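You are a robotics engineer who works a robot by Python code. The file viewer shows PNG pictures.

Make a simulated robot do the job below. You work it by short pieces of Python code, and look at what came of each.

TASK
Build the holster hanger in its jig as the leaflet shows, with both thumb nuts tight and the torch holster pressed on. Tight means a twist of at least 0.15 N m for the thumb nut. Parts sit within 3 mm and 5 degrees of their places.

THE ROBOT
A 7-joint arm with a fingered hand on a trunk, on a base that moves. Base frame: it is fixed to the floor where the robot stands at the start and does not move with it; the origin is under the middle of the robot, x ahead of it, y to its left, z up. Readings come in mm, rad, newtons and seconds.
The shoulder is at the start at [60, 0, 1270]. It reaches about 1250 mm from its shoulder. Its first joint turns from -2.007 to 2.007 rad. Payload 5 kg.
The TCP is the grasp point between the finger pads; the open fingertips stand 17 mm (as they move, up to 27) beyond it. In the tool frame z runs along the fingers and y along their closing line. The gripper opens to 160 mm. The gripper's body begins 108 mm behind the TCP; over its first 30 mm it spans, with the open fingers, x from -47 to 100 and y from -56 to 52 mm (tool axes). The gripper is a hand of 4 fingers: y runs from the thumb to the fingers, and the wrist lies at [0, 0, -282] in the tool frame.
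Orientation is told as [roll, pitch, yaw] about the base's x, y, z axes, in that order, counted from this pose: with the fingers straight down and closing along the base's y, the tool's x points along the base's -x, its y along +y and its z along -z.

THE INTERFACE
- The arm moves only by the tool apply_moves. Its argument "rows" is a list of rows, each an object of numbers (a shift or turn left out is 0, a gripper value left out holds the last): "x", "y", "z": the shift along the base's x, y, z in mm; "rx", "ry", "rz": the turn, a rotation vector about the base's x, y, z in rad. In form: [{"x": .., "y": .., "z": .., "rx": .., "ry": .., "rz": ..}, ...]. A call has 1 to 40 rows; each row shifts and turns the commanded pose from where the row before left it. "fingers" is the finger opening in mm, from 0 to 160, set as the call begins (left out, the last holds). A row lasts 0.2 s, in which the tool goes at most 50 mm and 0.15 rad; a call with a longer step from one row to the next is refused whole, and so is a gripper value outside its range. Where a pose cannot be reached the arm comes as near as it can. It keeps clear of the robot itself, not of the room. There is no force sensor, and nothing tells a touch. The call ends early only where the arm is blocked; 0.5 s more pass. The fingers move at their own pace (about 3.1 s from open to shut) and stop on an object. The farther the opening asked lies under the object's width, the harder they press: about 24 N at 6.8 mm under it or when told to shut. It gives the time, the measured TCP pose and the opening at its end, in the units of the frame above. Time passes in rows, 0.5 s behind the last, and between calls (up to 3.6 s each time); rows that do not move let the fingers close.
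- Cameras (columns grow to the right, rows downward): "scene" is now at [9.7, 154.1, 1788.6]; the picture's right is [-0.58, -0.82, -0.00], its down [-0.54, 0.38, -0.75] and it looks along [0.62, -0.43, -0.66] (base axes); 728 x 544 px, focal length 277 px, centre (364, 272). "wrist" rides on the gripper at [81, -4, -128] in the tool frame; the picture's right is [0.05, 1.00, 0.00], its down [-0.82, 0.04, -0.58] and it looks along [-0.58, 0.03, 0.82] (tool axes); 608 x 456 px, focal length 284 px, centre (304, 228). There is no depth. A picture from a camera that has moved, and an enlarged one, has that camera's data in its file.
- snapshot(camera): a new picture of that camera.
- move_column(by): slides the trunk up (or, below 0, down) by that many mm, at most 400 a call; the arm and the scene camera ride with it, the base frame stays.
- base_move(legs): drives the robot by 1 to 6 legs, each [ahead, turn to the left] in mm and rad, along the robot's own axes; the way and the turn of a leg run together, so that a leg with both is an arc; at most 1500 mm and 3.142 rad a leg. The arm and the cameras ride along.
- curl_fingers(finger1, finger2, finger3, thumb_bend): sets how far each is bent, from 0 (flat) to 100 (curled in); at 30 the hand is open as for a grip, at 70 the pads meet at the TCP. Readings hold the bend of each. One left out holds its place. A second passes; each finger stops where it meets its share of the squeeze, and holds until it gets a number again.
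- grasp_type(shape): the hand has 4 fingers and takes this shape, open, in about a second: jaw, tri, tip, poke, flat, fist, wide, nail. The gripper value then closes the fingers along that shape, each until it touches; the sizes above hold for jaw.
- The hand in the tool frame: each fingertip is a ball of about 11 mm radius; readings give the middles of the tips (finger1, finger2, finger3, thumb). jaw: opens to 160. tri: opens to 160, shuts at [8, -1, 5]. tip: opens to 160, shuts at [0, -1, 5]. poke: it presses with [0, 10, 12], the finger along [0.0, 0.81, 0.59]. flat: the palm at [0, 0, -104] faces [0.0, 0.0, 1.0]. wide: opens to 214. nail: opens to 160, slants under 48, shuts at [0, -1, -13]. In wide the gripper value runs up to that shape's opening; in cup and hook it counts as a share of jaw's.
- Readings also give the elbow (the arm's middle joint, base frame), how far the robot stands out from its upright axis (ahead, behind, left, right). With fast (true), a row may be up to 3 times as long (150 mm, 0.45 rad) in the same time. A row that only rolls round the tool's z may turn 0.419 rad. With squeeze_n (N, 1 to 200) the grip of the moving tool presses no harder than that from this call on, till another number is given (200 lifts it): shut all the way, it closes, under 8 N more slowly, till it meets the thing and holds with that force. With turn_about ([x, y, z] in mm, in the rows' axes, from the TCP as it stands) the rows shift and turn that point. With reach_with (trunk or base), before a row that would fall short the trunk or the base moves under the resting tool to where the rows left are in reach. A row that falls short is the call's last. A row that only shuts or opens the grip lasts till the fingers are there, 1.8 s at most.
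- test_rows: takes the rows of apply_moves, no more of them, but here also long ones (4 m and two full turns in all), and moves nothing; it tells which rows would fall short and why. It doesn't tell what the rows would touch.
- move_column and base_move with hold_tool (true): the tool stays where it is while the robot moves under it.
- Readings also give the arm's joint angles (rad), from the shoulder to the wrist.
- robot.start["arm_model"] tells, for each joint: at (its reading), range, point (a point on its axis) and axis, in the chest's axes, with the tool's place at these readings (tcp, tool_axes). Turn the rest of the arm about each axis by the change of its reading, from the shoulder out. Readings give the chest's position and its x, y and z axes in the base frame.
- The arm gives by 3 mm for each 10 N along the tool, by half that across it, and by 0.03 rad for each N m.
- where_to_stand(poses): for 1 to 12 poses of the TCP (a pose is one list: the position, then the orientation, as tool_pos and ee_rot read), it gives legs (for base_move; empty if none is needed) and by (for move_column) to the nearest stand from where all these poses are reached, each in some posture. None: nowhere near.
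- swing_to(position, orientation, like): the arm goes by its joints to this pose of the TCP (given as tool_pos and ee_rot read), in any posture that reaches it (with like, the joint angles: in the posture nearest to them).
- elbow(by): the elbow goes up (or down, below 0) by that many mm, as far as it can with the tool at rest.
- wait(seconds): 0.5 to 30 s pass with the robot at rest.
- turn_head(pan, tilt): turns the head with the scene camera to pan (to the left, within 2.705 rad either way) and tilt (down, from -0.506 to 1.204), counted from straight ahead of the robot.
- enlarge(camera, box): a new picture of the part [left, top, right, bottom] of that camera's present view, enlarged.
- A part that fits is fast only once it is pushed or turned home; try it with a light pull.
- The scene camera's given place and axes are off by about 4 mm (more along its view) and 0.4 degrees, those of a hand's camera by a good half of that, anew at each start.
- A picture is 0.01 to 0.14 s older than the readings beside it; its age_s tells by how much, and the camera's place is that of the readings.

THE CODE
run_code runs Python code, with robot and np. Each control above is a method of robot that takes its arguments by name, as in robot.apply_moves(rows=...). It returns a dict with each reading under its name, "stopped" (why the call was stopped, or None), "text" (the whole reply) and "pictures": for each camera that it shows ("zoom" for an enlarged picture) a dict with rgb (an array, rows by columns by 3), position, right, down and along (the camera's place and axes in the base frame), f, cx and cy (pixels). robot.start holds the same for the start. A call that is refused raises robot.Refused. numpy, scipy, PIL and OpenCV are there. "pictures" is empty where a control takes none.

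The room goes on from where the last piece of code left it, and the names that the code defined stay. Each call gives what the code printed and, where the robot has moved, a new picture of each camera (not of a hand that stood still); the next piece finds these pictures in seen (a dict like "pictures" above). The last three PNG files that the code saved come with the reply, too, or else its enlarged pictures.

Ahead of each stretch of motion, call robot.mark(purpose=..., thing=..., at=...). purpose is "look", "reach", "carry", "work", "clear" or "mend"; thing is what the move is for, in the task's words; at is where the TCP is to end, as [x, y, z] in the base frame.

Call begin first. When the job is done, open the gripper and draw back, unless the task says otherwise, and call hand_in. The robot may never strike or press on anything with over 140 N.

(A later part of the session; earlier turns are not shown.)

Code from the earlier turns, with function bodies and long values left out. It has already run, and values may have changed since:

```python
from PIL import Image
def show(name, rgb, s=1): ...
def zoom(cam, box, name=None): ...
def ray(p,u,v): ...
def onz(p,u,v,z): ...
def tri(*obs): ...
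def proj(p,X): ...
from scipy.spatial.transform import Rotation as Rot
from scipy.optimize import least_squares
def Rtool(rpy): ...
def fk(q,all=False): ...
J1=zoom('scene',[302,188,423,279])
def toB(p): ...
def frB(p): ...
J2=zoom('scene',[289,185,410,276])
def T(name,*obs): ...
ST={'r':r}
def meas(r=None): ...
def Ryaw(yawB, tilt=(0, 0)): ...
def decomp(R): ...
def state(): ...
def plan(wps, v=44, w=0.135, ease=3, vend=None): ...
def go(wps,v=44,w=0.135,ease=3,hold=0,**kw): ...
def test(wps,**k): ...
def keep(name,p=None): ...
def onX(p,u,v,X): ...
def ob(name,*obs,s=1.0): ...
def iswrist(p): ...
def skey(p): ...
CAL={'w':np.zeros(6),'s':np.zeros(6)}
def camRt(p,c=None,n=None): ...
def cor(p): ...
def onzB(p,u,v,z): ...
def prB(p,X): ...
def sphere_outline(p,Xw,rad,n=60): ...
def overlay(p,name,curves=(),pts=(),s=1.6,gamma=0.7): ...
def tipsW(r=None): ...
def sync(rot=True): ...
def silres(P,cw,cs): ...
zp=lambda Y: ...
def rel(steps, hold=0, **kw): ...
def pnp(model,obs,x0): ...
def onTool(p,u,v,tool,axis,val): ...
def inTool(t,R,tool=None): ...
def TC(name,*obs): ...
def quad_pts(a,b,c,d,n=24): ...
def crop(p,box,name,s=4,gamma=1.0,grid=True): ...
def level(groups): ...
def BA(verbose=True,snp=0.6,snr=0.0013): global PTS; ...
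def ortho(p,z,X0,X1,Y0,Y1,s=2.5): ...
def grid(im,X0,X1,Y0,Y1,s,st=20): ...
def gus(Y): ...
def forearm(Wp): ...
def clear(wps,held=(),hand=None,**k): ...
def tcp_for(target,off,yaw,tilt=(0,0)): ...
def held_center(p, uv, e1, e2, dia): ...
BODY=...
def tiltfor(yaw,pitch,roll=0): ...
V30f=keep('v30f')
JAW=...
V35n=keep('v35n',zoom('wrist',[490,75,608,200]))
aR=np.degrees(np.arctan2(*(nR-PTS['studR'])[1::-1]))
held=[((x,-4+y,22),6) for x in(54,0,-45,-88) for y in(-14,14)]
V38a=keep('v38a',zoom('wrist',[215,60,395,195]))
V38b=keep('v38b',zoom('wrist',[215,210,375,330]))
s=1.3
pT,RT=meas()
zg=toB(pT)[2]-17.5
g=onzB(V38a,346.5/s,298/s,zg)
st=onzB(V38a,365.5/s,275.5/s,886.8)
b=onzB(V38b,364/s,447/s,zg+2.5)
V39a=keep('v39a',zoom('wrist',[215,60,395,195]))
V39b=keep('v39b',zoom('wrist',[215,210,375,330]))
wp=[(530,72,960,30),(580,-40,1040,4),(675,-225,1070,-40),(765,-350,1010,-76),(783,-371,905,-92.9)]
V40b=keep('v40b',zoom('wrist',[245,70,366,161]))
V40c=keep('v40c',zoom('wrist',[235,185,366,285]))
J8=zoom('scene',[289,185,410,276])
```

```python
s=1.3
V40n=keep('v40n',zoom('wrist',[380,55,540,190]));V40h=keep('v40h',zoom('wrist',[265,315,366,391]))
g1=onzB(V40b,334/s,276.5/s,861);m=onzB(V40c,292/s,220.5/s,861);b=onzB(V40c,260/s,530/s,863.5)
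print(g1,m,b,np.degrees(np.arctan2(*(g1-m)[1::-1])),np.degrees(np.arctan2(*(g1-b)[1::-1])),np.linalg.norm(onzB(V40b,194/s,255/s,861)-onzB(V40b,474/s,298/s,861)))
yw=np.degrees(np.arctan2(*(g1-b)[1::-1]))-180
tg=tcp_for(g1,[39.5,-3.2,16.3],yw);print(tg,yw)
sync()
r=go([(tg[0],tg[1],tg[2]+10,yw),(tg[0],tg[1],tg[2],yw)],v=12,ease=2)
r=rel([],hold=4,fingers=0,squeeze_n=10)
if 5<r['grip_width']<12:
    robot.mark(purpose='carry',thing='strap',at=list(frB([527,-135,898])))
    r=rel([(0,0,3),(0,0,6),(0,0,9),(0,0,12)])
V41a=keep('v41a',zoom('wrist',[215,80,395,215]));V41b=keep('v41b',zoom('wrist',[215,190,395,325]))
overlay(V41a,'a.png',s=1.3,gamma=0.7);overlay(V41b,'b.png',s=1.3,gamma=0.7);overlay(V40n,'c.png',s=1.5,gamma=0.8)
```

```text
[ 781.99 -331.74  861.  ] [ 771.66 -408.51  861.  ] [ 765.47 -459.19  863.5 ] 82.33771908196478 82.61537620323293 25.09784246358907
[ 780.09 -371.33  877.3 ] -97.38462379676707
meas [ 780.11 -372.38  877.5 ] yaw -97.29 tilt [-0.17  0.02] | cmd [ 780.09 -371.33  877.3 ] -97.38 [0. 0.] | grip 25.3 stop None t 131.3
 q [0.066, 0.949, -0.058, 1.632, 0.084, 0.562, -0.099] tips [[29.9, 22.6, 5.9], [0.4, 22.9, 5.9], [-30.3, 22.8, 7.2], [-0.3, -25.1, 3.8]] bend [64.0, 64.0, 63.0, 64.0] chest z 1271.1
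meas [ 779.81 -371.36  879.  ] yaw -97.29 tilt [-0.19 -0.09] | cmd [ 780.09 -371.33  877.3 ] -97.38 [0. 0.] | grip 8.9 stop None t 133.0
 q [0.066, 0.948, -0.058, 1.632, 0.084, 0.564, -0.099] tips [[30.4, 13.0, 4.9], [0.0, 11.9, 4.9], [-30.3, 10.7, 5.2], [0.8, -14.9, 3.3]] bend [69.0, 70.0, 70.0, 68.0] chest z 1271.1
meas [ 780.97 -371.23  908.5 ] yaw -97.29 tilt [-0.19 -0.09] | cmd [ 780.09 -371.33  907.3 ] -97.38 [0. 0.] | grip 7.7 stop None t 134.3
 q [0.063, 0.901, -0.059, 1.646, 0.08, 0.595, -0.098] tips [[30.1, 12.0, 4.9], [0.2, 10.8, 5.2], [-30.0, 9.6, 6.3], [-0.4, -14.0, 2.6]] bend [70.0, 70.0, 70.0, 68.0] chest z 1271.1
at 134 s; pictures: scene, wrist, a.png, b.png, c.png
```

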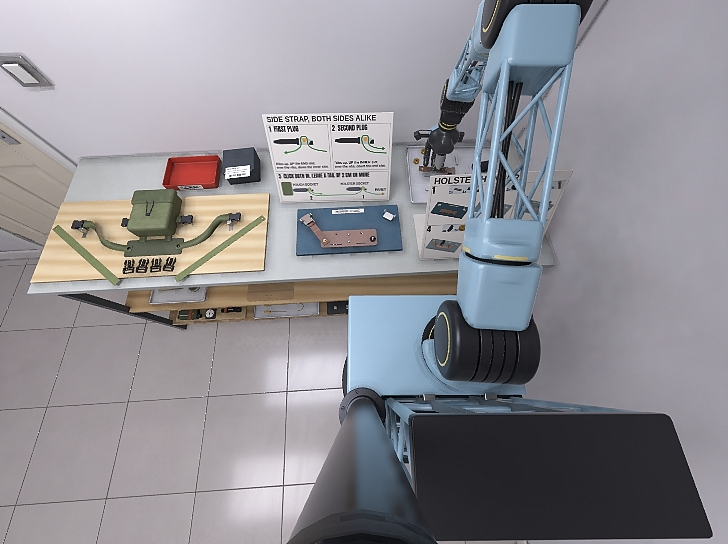

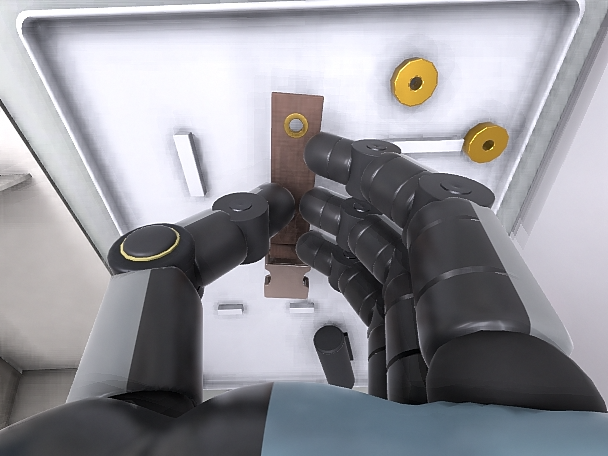

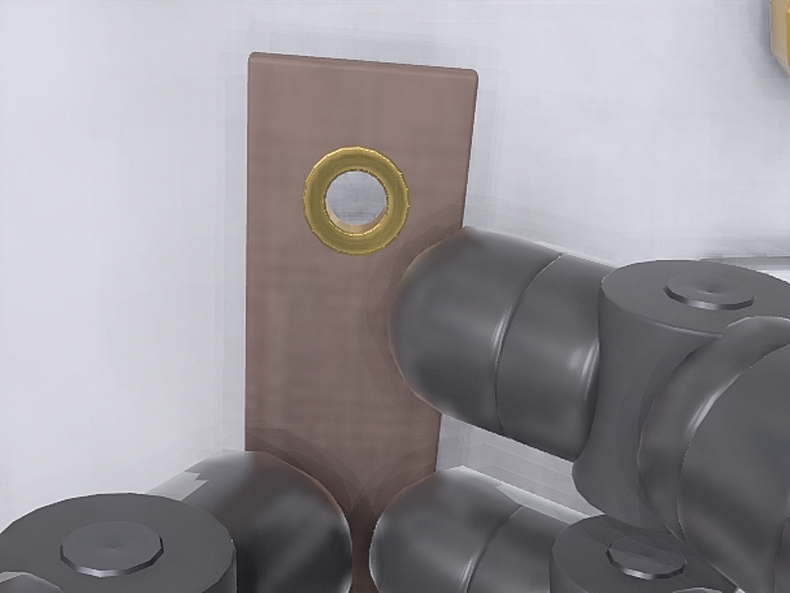

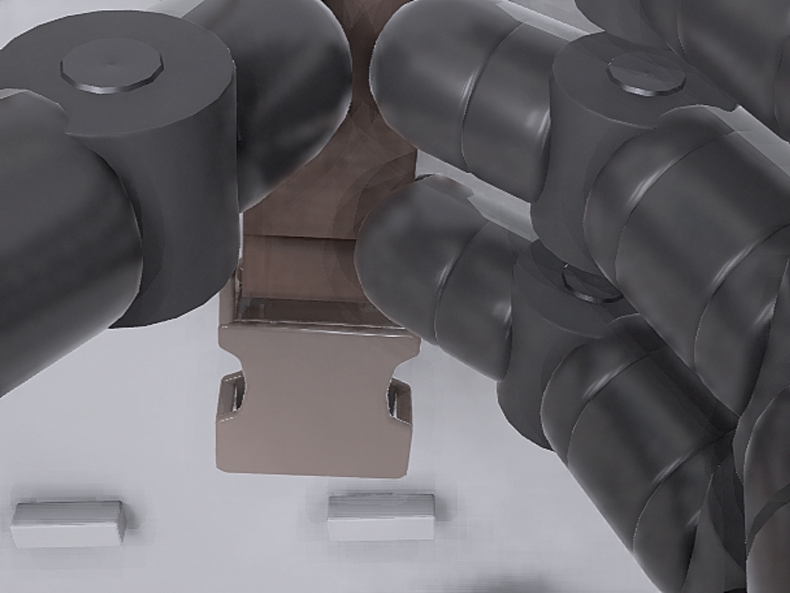

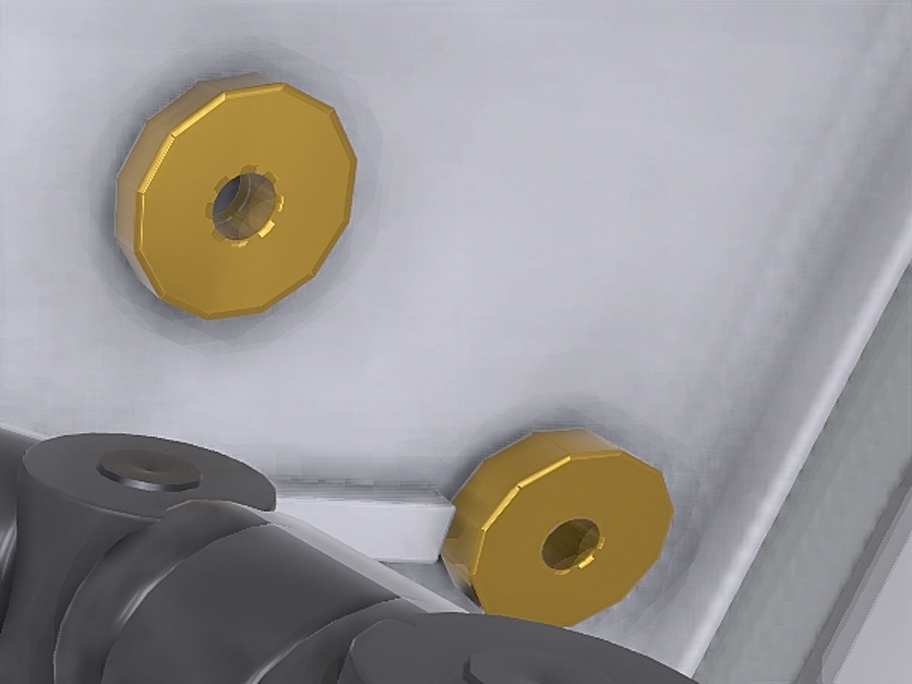

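```python
s=1.3
V41n=keep('v41n',zoom('wrist',[380,45,550,175]));V41h=keep('v41h',zoom('wrist',[285,312,386,388]));V41=keep('v41')
gt=onTool(V41a,356.5/s,200.5/s,meas(),2,17.5);bt=onTool(V41b,311.5/s,475/s,meas(),2,15);print(gt,bt)
dy=np.degrees(np.arctan2(gt[1]-bt[1],gt[0]-bt[0]));yw=aR+dy
hov=tcp_for([493.8,-113.5,899],gt,yw);print(hov,yw)
sync()
wp=[(755,-350,1010,-82),(670,-225,1070,-58),(565,-150,1015,-40),(hov[0]+2,hov[1],950,yw),(hov[0],hov[1],hov[2],yw)]
clear(wp,held,hand=JAW)
r=go(wp,ease=3)
V42=keep('v42');V42a=keep('v42a',zoom('wrist',[215,60,395,195]));V42b=keep('v42b',zoom('wrist',[215,210,375,330]))
overlay(V42a,'a.png',s=1.3,gamma=0.8);overlay(V42b,'b.png',s=1.3,gamma=0.8)
```

```text
[40.04 -3.79 17.5 ] [-85.61  -7.3   15.  ]
[ 529.24 -132.5   916.5 ] -33.60065745377518
15 rows {'hanger leaflet': (33, [633.0, -194.0, 1060.0, -51.0], (0, -60, -58)), 'strap leaflet': (55, [712.0, -283.0, 1056.0, -68.0], (30, 45, -13)), 'back wall': (91, [781.0, -371.0, 908.0, -97.0], (30, 58, -55)), 'side wall': (306, [781.0, -371.0, 908.0, -97.0], (-88, 10, 22))}
meas [ 529.28 -132.42  915.3 ] yaw -33.80 tilt [-0.08 -0.02] | cmd [ 529.24 -132.5   916.5 ] -33.60 [0. 0.] | grip 7.7 stop None t 137.7
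 q [-0.243, 0.654, 0.091, 2.295, -0.288, 0.202, -0.443] tips [[30.1, 12.0, 4.9], [0.2, 10.8, 5.2], [-30.0, 9.6, 6.3], [-0.4, -14.0, 2.6]] bend [70.0, 70.0, 70.0, 68.0] chest z 1271.2
at 138 s; pictures: scene, wrist, a.png, b.png
```

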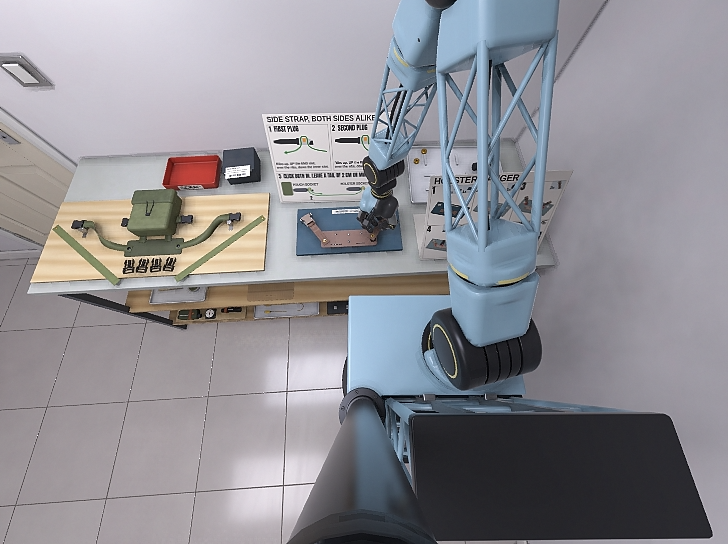

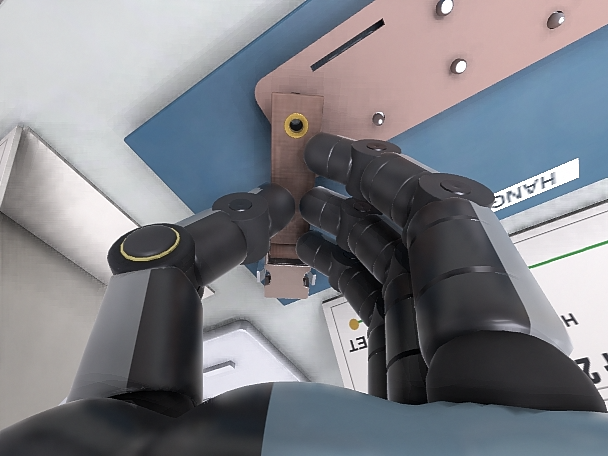

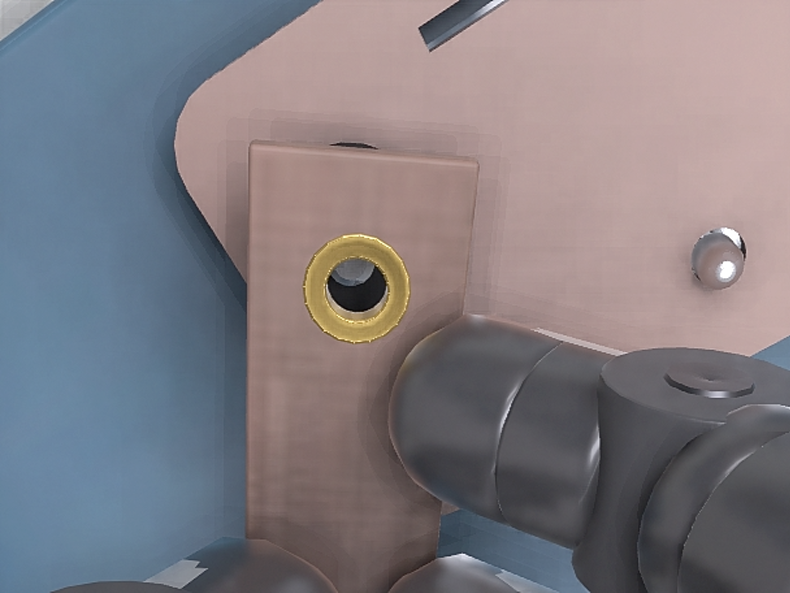

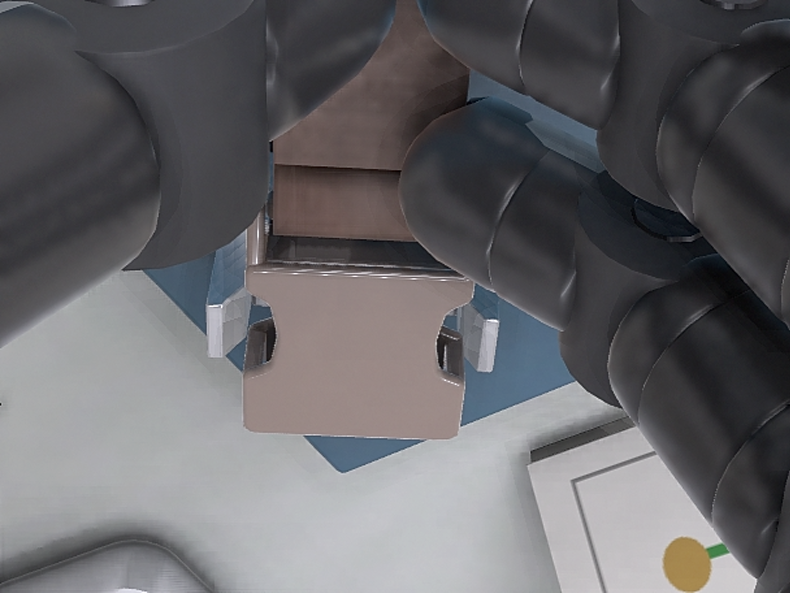

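```python
s=1.3;pT,RT=meas();zg=toB(pT)[2]-17.3
g=onzB(V42a,357/s,288.5/s,zg);st=onzB(V42a,351/s,263.5/s,886.8);d=st-g;print('grommet',g,'stud',st,'d',d)
b=onzB(V42b,352/s,436/s,zg+0.5)
c1,c2=onzB(V42b,216/s,356/s,884.4),onzB(V42b,486/s,372/s,884.4);cm=(c1+c2)/2
an=np.degrees(np.arctan2(*(cm-st)[1::-1]));as_=np.degrees(np.arctan2(*(b-g)[1::-1]));print(an,as_)
if np.abs(d[:2]).max()<2.5 and abs(an-as_)<1.2:
    da=an-as_;arm=g-toB(pT);sh=d[:2]-np.radians(da)*np.array([-arm[1],arm[0]]);dz=881.0-zg
    r=rel([(sh[0],sh[1],-2.5,da),(0,0,-3),(0,0,-4),(0,0,-3.5),(0,0,-2.5),(0,0,dz+15.5)])
    V43=keep('v43');V43a=keep('v43a',zoom('wrist',[215,60,395,195]));V43b=keep('v43b',zoom('wrist',[215,210,375,330]))
    overlay(V43a,'a.png',s=1.3,gamma=0.8);overlay(V43b,'b.png',s=1.3,gamma=0.8)
```

```text
grommet [ 492.8  -112.65  898.  ] stud [ 492.45 -113.53  886.8 ] d [ -0.34  -0.88 -11.2 ]
-35.12980138780729 -35.21041560353214
meas [ 528.49 -132.94  899.6 ] yaw -33.80 tilt [-0.16 -0.03] | cmd [ 528.93 -133.33  899.5 ] -33.52 [0. 0.] | grip 7.4 stop None t 139.3
 q [-0.258, 0.691, 0.072, 2.292, -0.293, 0.168, -0.436] tips [[30.1, 12.0, 4.9], [0.2, 10.8, 5.2], [-30.0, 9.6, 6.3], [-0.4, -14.0, 2.6]] bend [70.0, 70.0, 70.0, 68.0] chest z 1271.2
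at 139 s; pictures: scene, wrist, a.png, b.png
```

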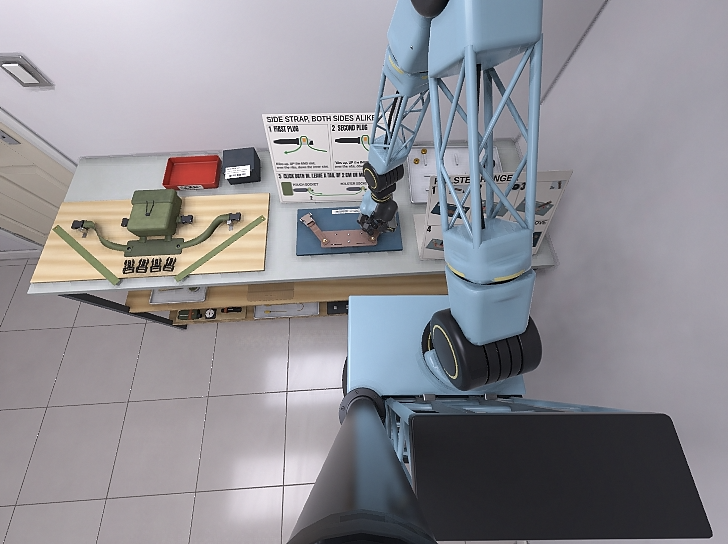

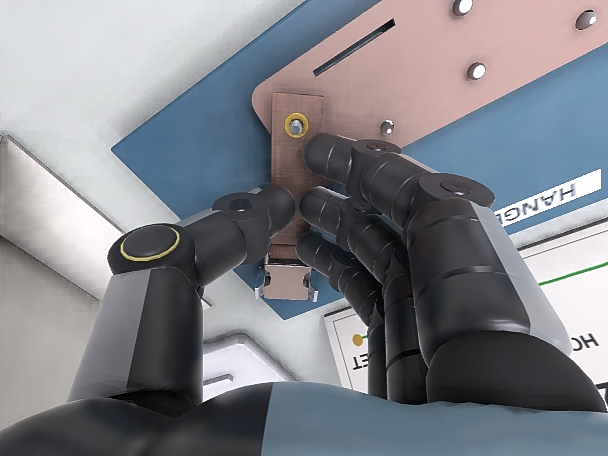

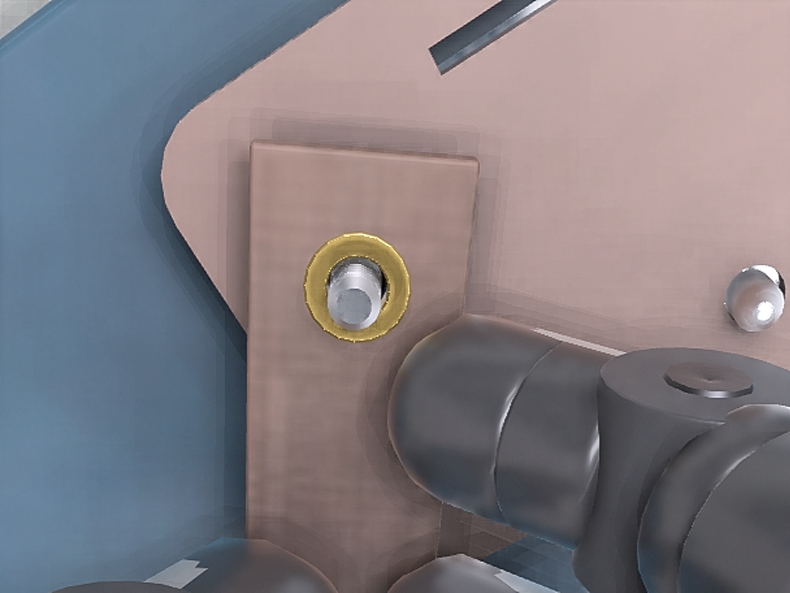

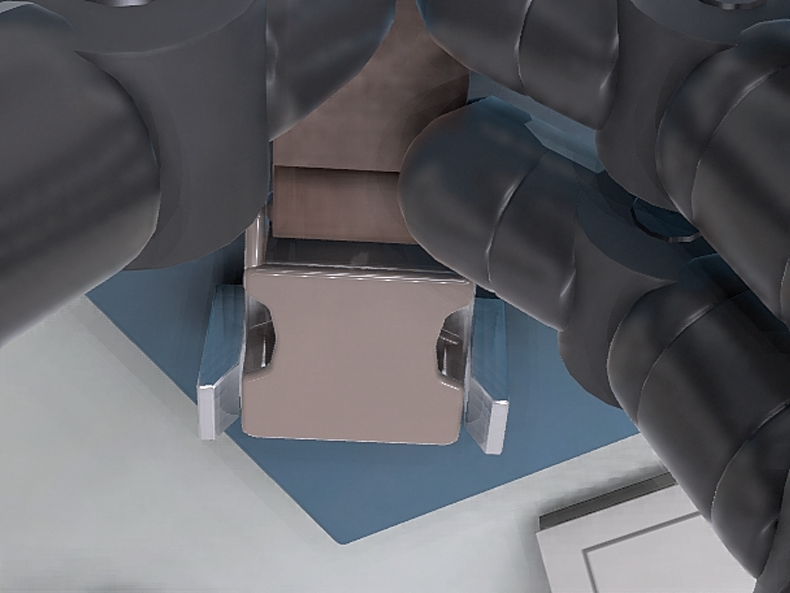

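```python
robot.mark(purpose='clear',thing='strap',at=list(frB([550,-130,1010])))
r=rel([(0,0,0),(0,0,0.5),(0,0,3),(0,0,9)],fingers=30)
sync()
r=go([(532,-132,955,-26),(550,-125,1020,-8)],ease=2,fingers=70)
V44=keep('v44');J9=zoom('scene',[289,185,410,276]);Image.fromarray(J9['rgb']).save('a.png')
robot.mark(purpose='reach',thing='thumb nut',at=list(frB([851,-321,880])))
r=robot.grasp_type(shape='tip');ST['r']=r;state()
s=1.5
n2=TC('nut2',(V40n,244/s,206/s),(V35n,425,136),(V30f,425,173));n1=TC('nut1',(V40n,571/s,544/s),(V35n,579,370),(V41,488,145.5))
TIP=BODY+[((x,y,z),r_) for x in(-30,30) for y,z,r_ in((124,-14,12),(100,2,12),(108,-35,14),(80,-68,15),(45,-100,16))]+[((0,y,z),r_) for y,z,r_ in((30,8,13),(45,-13,14),(60,-55,15),(45,-100,16))]+[((0,-31,6),15),((0,-45,-17),16),((0,-62,-58),19),((0,-45,-100),20)]
wp=[(660,-260,1065,15),(770,-365,1020,42),(835,-335,945,57),(848,-323,905,60)]
clear(wp,hand=TIP);test(wp+[(851,-321,880,60)])
```

```text
meas [ 528.34 -132.55  910.7 ] yaw -33.75 tilt [-0.13  0.02] | cmd [ 528.93 -133.33  912.  ] -33.52 [0. 0.] | grip 29.5 stop None t 141.3
 q [-0.248, 0.663, 0.086, 2.297, -0.29, 0.19, -0.442] tips [[29.1, 24.3, 5.5], [-0.1, 26.2, 5.8], [-29.7, 25.9, 5.9], [0.0, -27.4, 3.7]] bend [63.0, 62.0, 62.0, 63.0] chest z 1271.1
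meas [ 549.96 -126.36 1020.2 ] yaw -7.91 tilt [ 0.27 -0.15] | cmd [ 550. -125. 1020.] -8.00 [0. 0.] | grip 69.1 stop None t 142.6
 q [-0.037, 0.469, 0.33, 2.257, -0.332, 0.456, -0.86] tips [[29.5, 45.8, 6.2], [-0.1, 45.0, 5.7], [-30.2, 45.4, 6.8], [-0.1, -46.9, 3.9]] bend [53.0, 53.0, 53.0, 53.0] chest z 1270.9
meas [ 550.2  -125.59 1020.9 ] yaw -8.02 tilt [ 0.27 -0.15] | cmd [ 550. -125. 1020.] -8.00 [0. 0.] | grip 159.3 stop None t 143.5
 q [-0.035, 0.469, 0.332, 2.257, -0.33, 0.456, -0.86] tips [[29.5, 119.8, -11.4], [-0.3, 90.8, 6.6], [-30.3, 116.7, -8.1], [0.0, -88.4, 5.7]] bend [5.0, 30.0, 9.0, 31.0] chest z 1270.9
nut2 [ 850.11 -321.72  864.18] [0.62, 1.28, 0.74]
nut1 [ 894.93 -357.63  870.21] [0.57, 0.3, 0.43]
14 rows {'hanger leaflet': (28, [596.0, -186.0, 1052.0, 1.0], (0, -62, -58)), 'strap leaflet': (33, [836.0, -334.0, 943.0, 57.0], (-30, 124, -14)), 'back wall': (27, [848.0, -323.0, 905.0, 60.0], (0, -62, -58)), 'side wall': (327, [789.0, -361.0, 1005.0, 46.0], (81, -4, -128))}
14 every row is in reach
fingertips at the last pose, as now bent (base frame): [[786.0, 42.0, 891.0], [818.0, 69.0, 873.0], [795.0, 102.0, 889.0], [996.0, 52.0, 874.0]]
at 143 s; pictures: scene, wrist, a.png
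```

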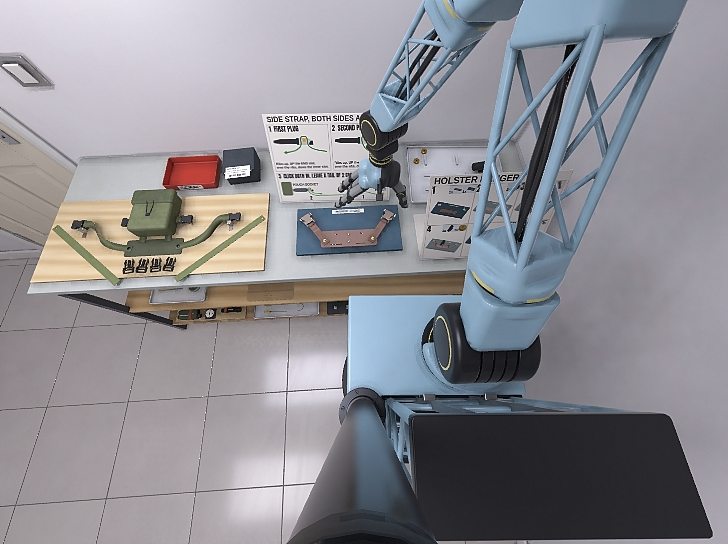

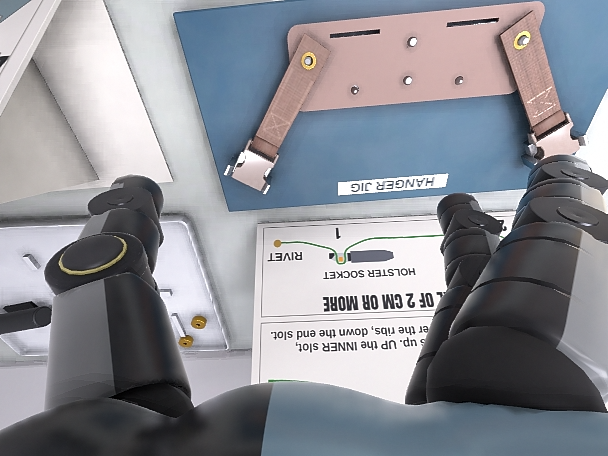

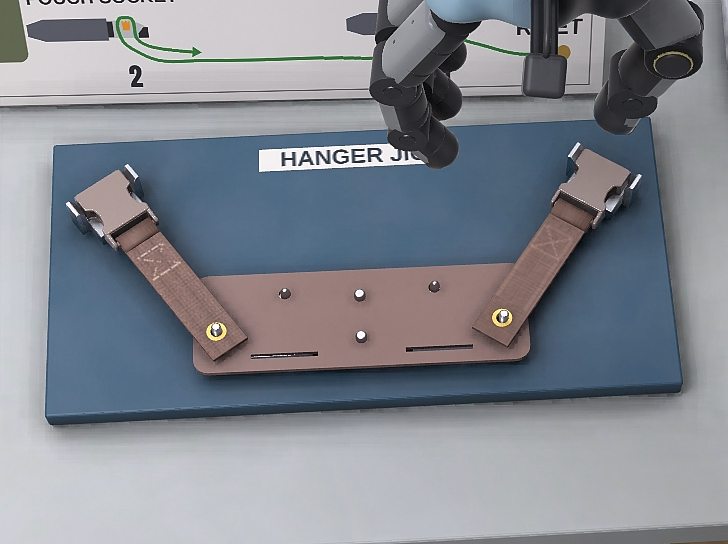

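```python
OPEN=TIP+[((0,-92,4),15),((0,-88,-58),19),((0,91,6),13)]
wp=[(640,-160,1060,4),(705,-275,1060,22),(785,-360,1010,45),(838,-332,940,58),(848,-323,905,60)]
clear(wp[:3],hand=OPEN);clear(wp,hand=TIP)
sync()
r=go(wp,ease=3,fingers=26)
V45=keep('v45');V45a=keep('v45a',zoom('wrist',[235,135,370,261]));overlay(V45a,'a.png',s=1.4,gamma=0.7)
G45=zoom('scene',[385,100,485,190]);Image.fromarray(G45['rgb']).save('b.png')
```

```text
11 rows {'hanger leaflet': (42, [585.0, -132.0, 1040.0, -4.0], (0, -88, -58)), 'strap leaflet': (56, [760.0, -338.0, 1031.0, 38.0], (-30, 100, 2)), 'back wall': (82, [785.0, -360.0, 1010.0, 45.0], (0, -88, -58)), 'side wall': (330, [785.0, -360.0, 1010.0, 45.0], (81, -4, -128))}
14 rows {'hanger leaflet': (66, [604.0, -140.0, 1048.0, -2.0], (0, -62, -58)), 'strap leaflet': (33, [841.0, -330.0, 931.0, 59.0], (-30, 124, -14)), 'back wall': (27, [848.0, -323.0, 905.0, 60.0], (0, -62, -58)), 'side wall': (329, [788.0, -360.0, 1007.0, 46.0], (81, -4, -128))}
meas [ 848.9  -323.74  903.9 ] yaw 59.99 tilt [-0.28 -0.03] | cmd [ 848. -323.  905.] 60.00 [0. 0.] | grip 26.9 stop None t 146.8
 q [0.356, 1.065, 0.524, 1.443, -0.656, 0.81, -2.272] tips [[29.5, 119.8, -11.4], [-0.1, 20.2, 3.5], [-30.0, 122.8, -13.1], [-0.4, -26.1, 4.0]] bend [4.0, 66.0, 2.0, 62.0] chest z 1271.0
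at 147 s; pictures: scene, wrist, a.png, b.png
```

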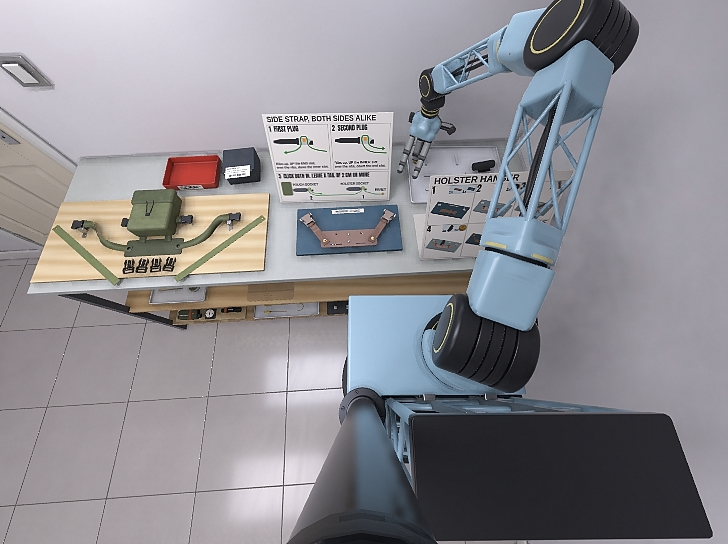

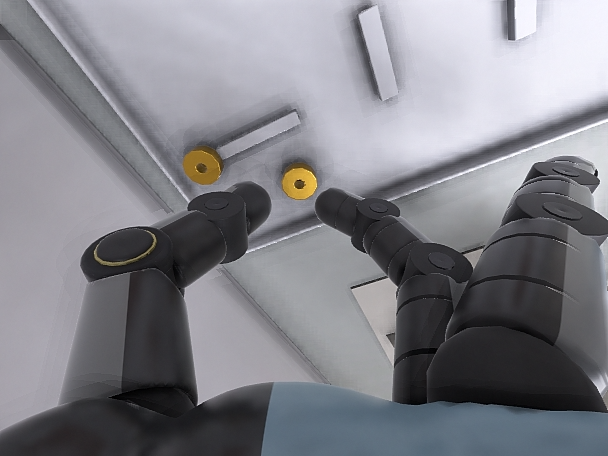

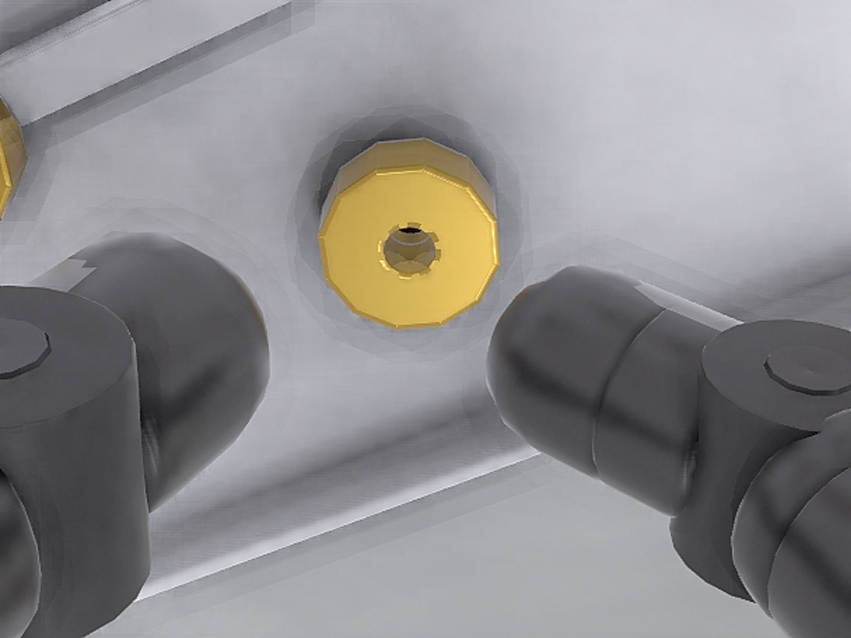

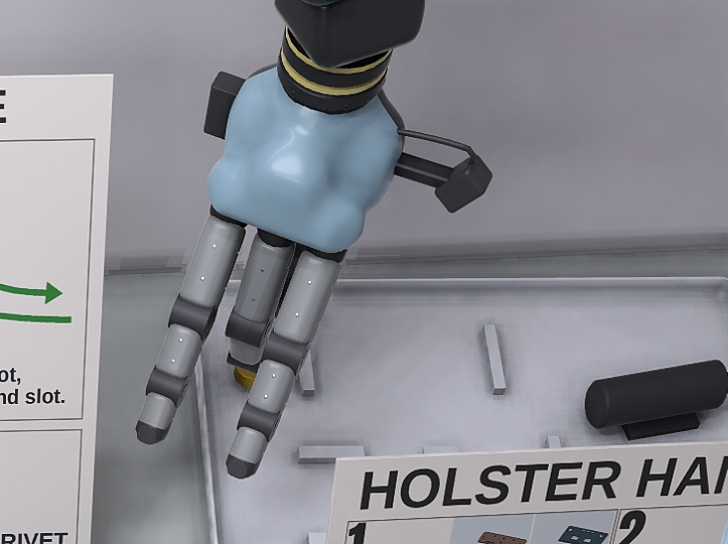

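```python
s=1.4
V45n=keep('v45n',zoom('wrist',[150,125,251,201]))
n2=TC('nut2',(V40n,244/1.5,206/1.5),(V35n,425,136),(V45a,409.5/s,251/s));n1=TC('nut1',(V40n,571/1.5,544/1.5),(V35n,579,370),(V45,201.5,168))
zt=n2[2]
vs=[(319,237),(340,193),(379,170),(428,167),(470,187),(497,222),(499,264),(480,301),(442,324),(397,329),(354,311),(326,278)]
P_=np.array([onzB(V45a,u/s,v/s,zt) for u,v in vs]);c=P_.mean(0);print(c,np.linalg.norm(P_-c,axis=1),np.degrees(np.arctan2(P_[:,1]-c[1],P_[:,0]-c[0]))%30)
for z in (852,854,855,856): print(z,np.linalg.norm((onzB(V45a,423/s,139/s,z)-c)[:2]))
print('hole',np.linalg.norm(onzB(V45a,384/s,251/s,zt)-onzB(V45a,435/s,251/s,zt)))
```

```text
nut2 [ 848.01 -321.15  867.29] [0.3, 0.93, 1.06]
nut1 [ 897.01 -358.99  867.45] [0.34, 0.93, 1.15]
[ 846.9  -321.94  867.29] [11.76 11.73 11.53 11.47 11.35 11.53 11.43 11.55 11.46 11.65 11.57 11.67] [23.95 21.06 22.34 21.91 22.33 22.65 22.97 23.54 23.32 23.36 22.39 22.8 ]
852 8.750915407862301
854 9.559990180426528
855 9.965114556634957
856 10.370569125997932
hole 6.491436868000529
at 147 s; pictures: 281_zoom.png
```

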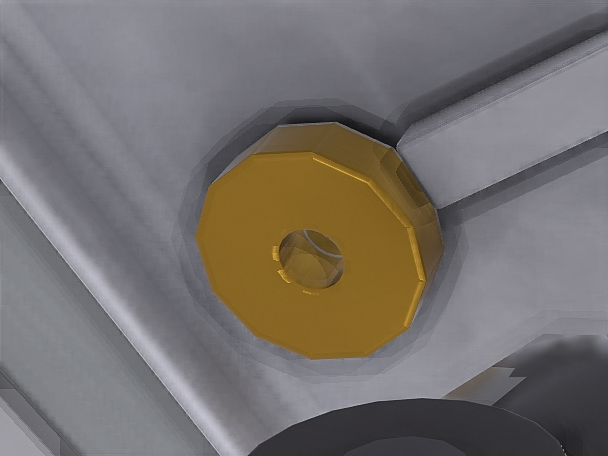

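```python
s=1.4
P_=np.array([onzB(V45a,u/s,v/s,864) for u,v in vs]);c=P_.mean(0);print(c,np.linalg.norm(P_-c,axis=1).mean())
yw=67.7
tg=tcp_for(c,[0,-3.2,15.8],yw);print(tg)
sync()
r=go([(tg[0],tg[1],tg[2]+10,yw-1),(tg[0],tg[1],tg[2],yw)],v=12,w=0.06,ease=2)
V46=keep('v46',zoom('wrist',[235,140,370,241]))
r=rel([],hold=4,fingers=0,squeeze_n=12)
V47=keep('v47',zoom('wrist',[235,140,370,241]));G47=zoom('scene',[400,140,440,175])
overlay(V46,'a.png',s=1.3,gamma=0.7);overlay(V47,'b.png',s=1.3,gamma=0.7);overlay(G47,'c.png',s=1,gamma=0.6)
```

```text
[ 847.7 -320.5  864. ] 11.787342239748993
[ 844.74 -319.29  879.8 ]
meas [ 844.37 -319.7   879.8 ] yaw 67.61 tilt [-0.13 -0.01] | cmd [ 844.74 -319.29  879.8 ] 67.70 [0. 0.] | grip 25.5 stop None t 148.2
 q [0.361, 1.101, 0.538, 1.447, -0.698, 0.791, -2.374] tips [[29.3, 121.5, -12.3], [0.4, 23.2, 6.7], [-30.0, 122.8, -13.1], [0.3, -26.0, 4.0]] bend [4.0, 64.0, 2.0, 64.0] chest z 1270.9
meas [ 843.22 -318.62  882.1 ] yaw 67.61 tilt [-0.13 -0.01] | cmd [ 844.74 -319.29  879.8 ] 67.70 [0. 0.] | grip 4.3 stop None t 150.3
 q [0.361, 1.1, 0.538, 1.449, -0.698, 0.791, -2.372] tips [[29.8, 109.4, -2.1], [0.0, 11.5, 4.4], [-30.0, 102.6, 1.1], [-0.3, -13.4, 2.4]] bend [14.0, 70.0, 20.0, 69.0] chest z 1270.9
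at 150 s; pictures: scene, wrist, a.png, b.png, c.png
```

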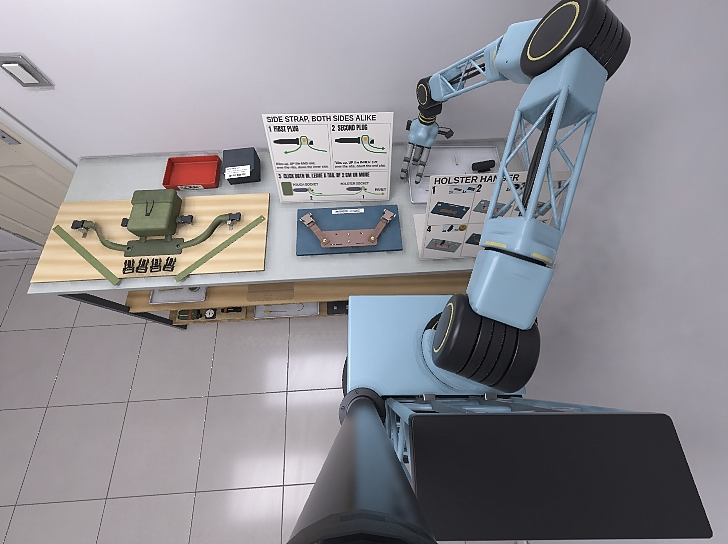

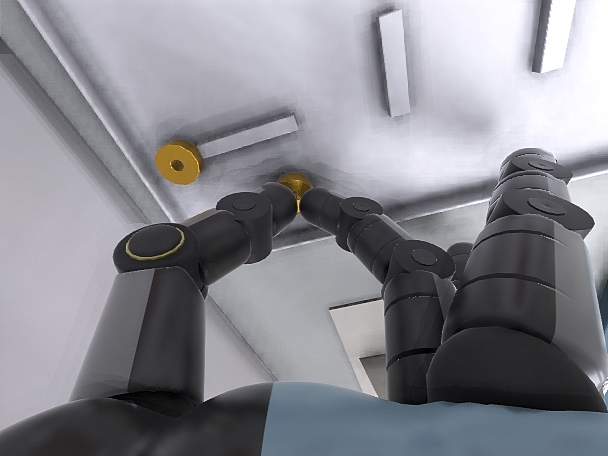

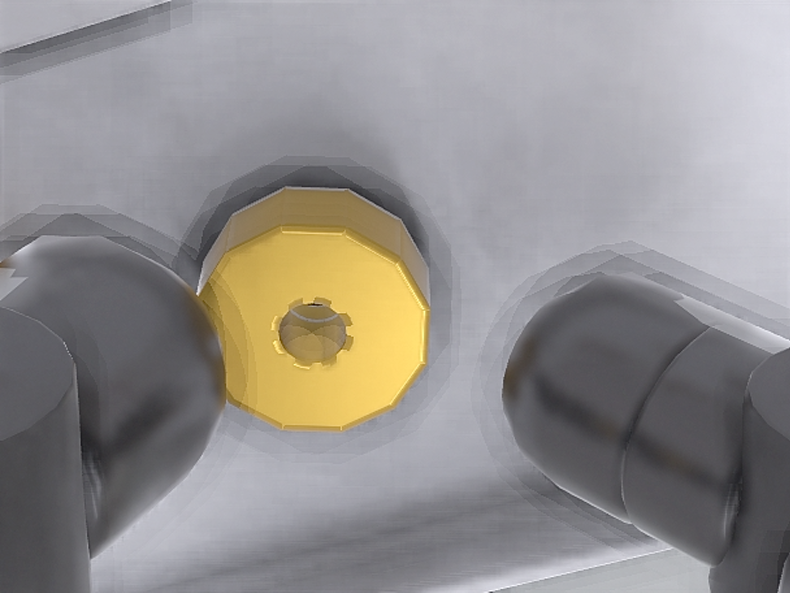

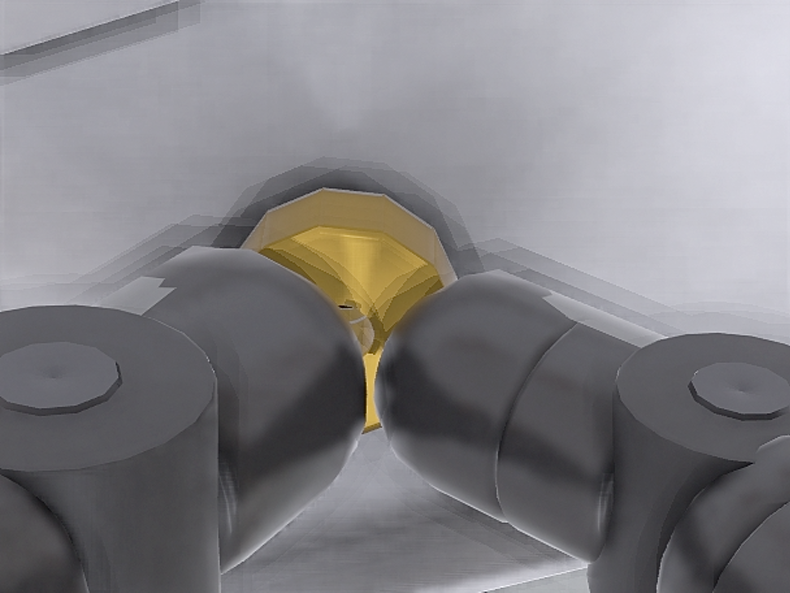

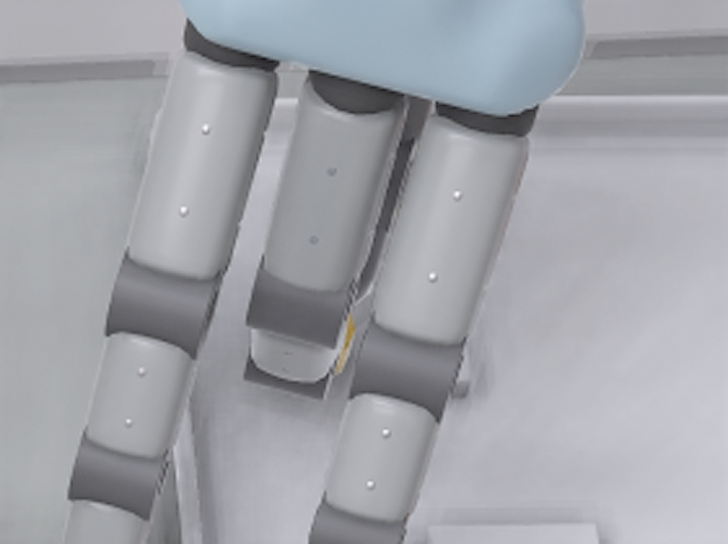

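```python
robot.mark(purpose='carry',thing='thumb nut',at=list(frB([494,-113,914])))
r=rel([(0,0,4),(0,0,8),(0,0,9),(-1,-1,11)])
V48=keep('v48',zoom('wrist',[235,140,370,241]));G48=zoom('scene',[400,135,440,170])
overlay(V48,'a.png',s=1.3,gamma=0.7);overlay(G48,'c.png',s=1,gamma=0.6)
```

```text
meas [ 842.93 -319.48  912.8 ] yaw 67.49 tilt [-0.02 -0.05] | cmd [ 843.74 -320.29  911.8 ] 67.70 [0. 0.] | grip 4.3 stop None t 151.6
 q [0.375, 1.054, 0.555, 1.466, -0.679, 0.819, -2.381] tips [[30.3, 101.4, 2.0], [0.0, 11.5, 4.4], [-29.8, 94.7, 4.7], [-0.3, -13.4, 2.4]] bend [22.0, 70.0, 27.0, 69.0] chest z 1270.9
at 152 s; pictures: scene, wrist, a.png, c.png
```

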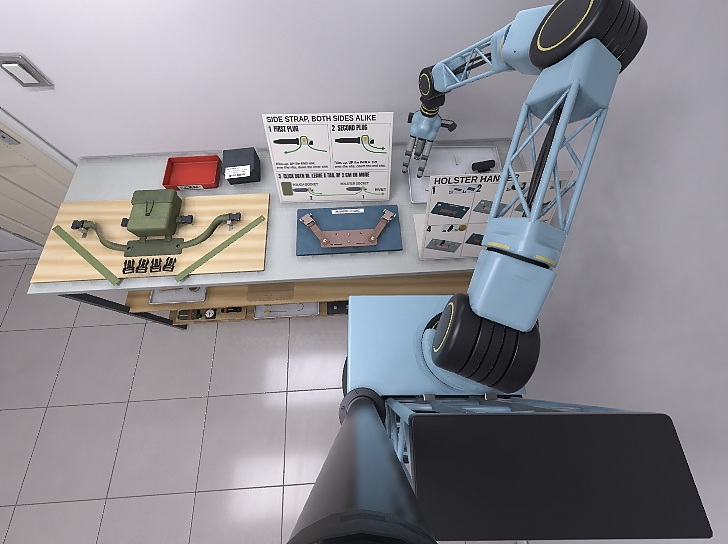

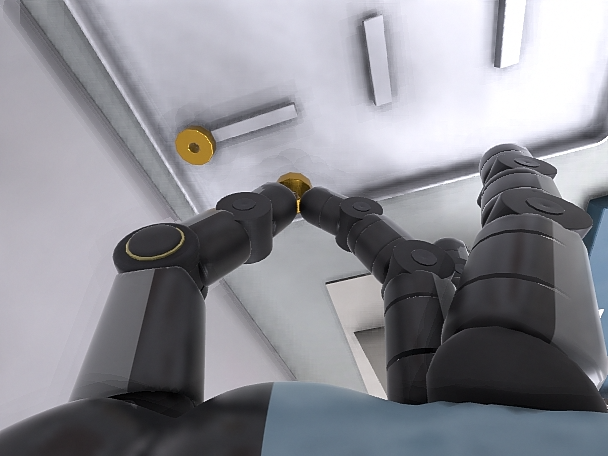

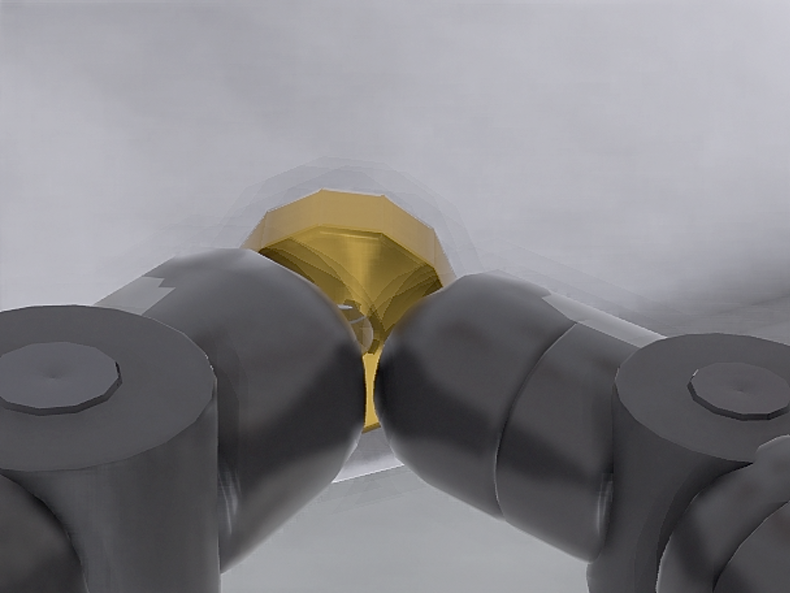

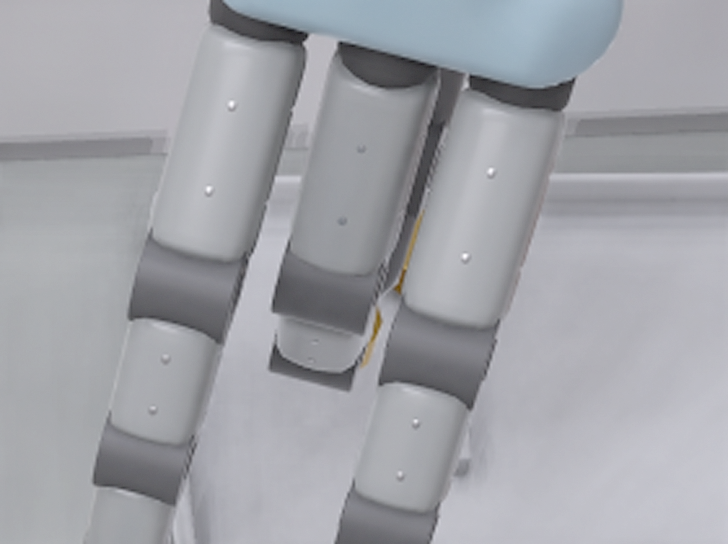

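```python
def prTool(p,Xt,tool):
    pT,RT=tool;q=dict(p);Rc,o=camRt(p,CAL['w'],np.zeros(6));q.update(position=o,right=Rc[:,0],down=Rc[:,1],along=Rc[:,2]);return proj(q,pT+RT@Xt)
def nutpt(k,z,R_=12.0): a=np.radians(15+30*k);return np.array([R_*np.cos(a),R_*np.sin(a),z])
def fitnut(p,obs,s=1.3,R_=12.0,h=8.0,free=False,x0=None,tiltw=None):
    def res(x):
        Rm=Rot.from_rotvec(x[3:6]).as_matrix();RR,hh=(x[6],x[7]) if free else (R_,h)
        e=[prTool(p,x[:3]+Rm@(np.zeros(3) if k is None else nutpt(k,hh*b,RR)),p['tool'])*s-[u,v] for k,b,u,v in obs]
        ex=[x[3]/0.002,x[4]/0.002,(x[2]-15.8)/0.1] if free else ([x[3]/tiltw,x[4]/tiltw] if tiltw else [])
        return np.r_[np.concatenate(e),ex]
    sol=least_squares(res,np.r_[x0 if x0 is not None else [0,-3,16,0,0,0],[12,8] if free else []],x_scale=[1,1,1,.05,.05,.05]+([1,1] if free else []))
    print('centre',sol.x[:3],'rot deg',np.degrees(sol.x[3:6]),sol.x[6:],'rms %.2f'%np.sqrt((sol.fun**2).mean()));return sol.x
x46=fitnut(V46,[(-1,0,283,226),(0,0,346,228),(1,0,400,261),(2,0,430,310),(3,0,427,364),(4,0,397,409),(5,0,343,432),(6,0,284,429),(-2,0,231,253),(-1,1,286,186),(0,1,347,189),(1,1,402,220),(-2,1,233,214),(None,0,312,334)],free=True)
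NR,NH=x46[6],x46[7]
o48=[(-1,0,322,227),(0,0,383,233),(1,0,429,264),(-1,1,323,189),(0,1,383,194),(1,1,434,228),(-2,1,270,209),(5,0,369,431),(None,0,340,333)]
x48=fitnut(V48,o48,R_=NR,h=NH);x48b=fitnut(V48,o48,R_=NR,h=NH,tiltw=0.02)
crop(V48,(170,130,370,340),'a.png',s=5,gamma=0.8)
```

```text
centre [ 0.08 -4.72 15.8 ] rot deg [-0.   -0.02 -0.62] [11.89  9.02] rms 1.17
centre [-0.96 -2.   20.02] rot deg [-1.33 -0.28  1.77] [] rms 1.98
centre [-0.97 -1.99 20.03] rot deg [-1.15 -0.24  1.83] [] rms 1.89
at 152 s; pictures: a.png
```

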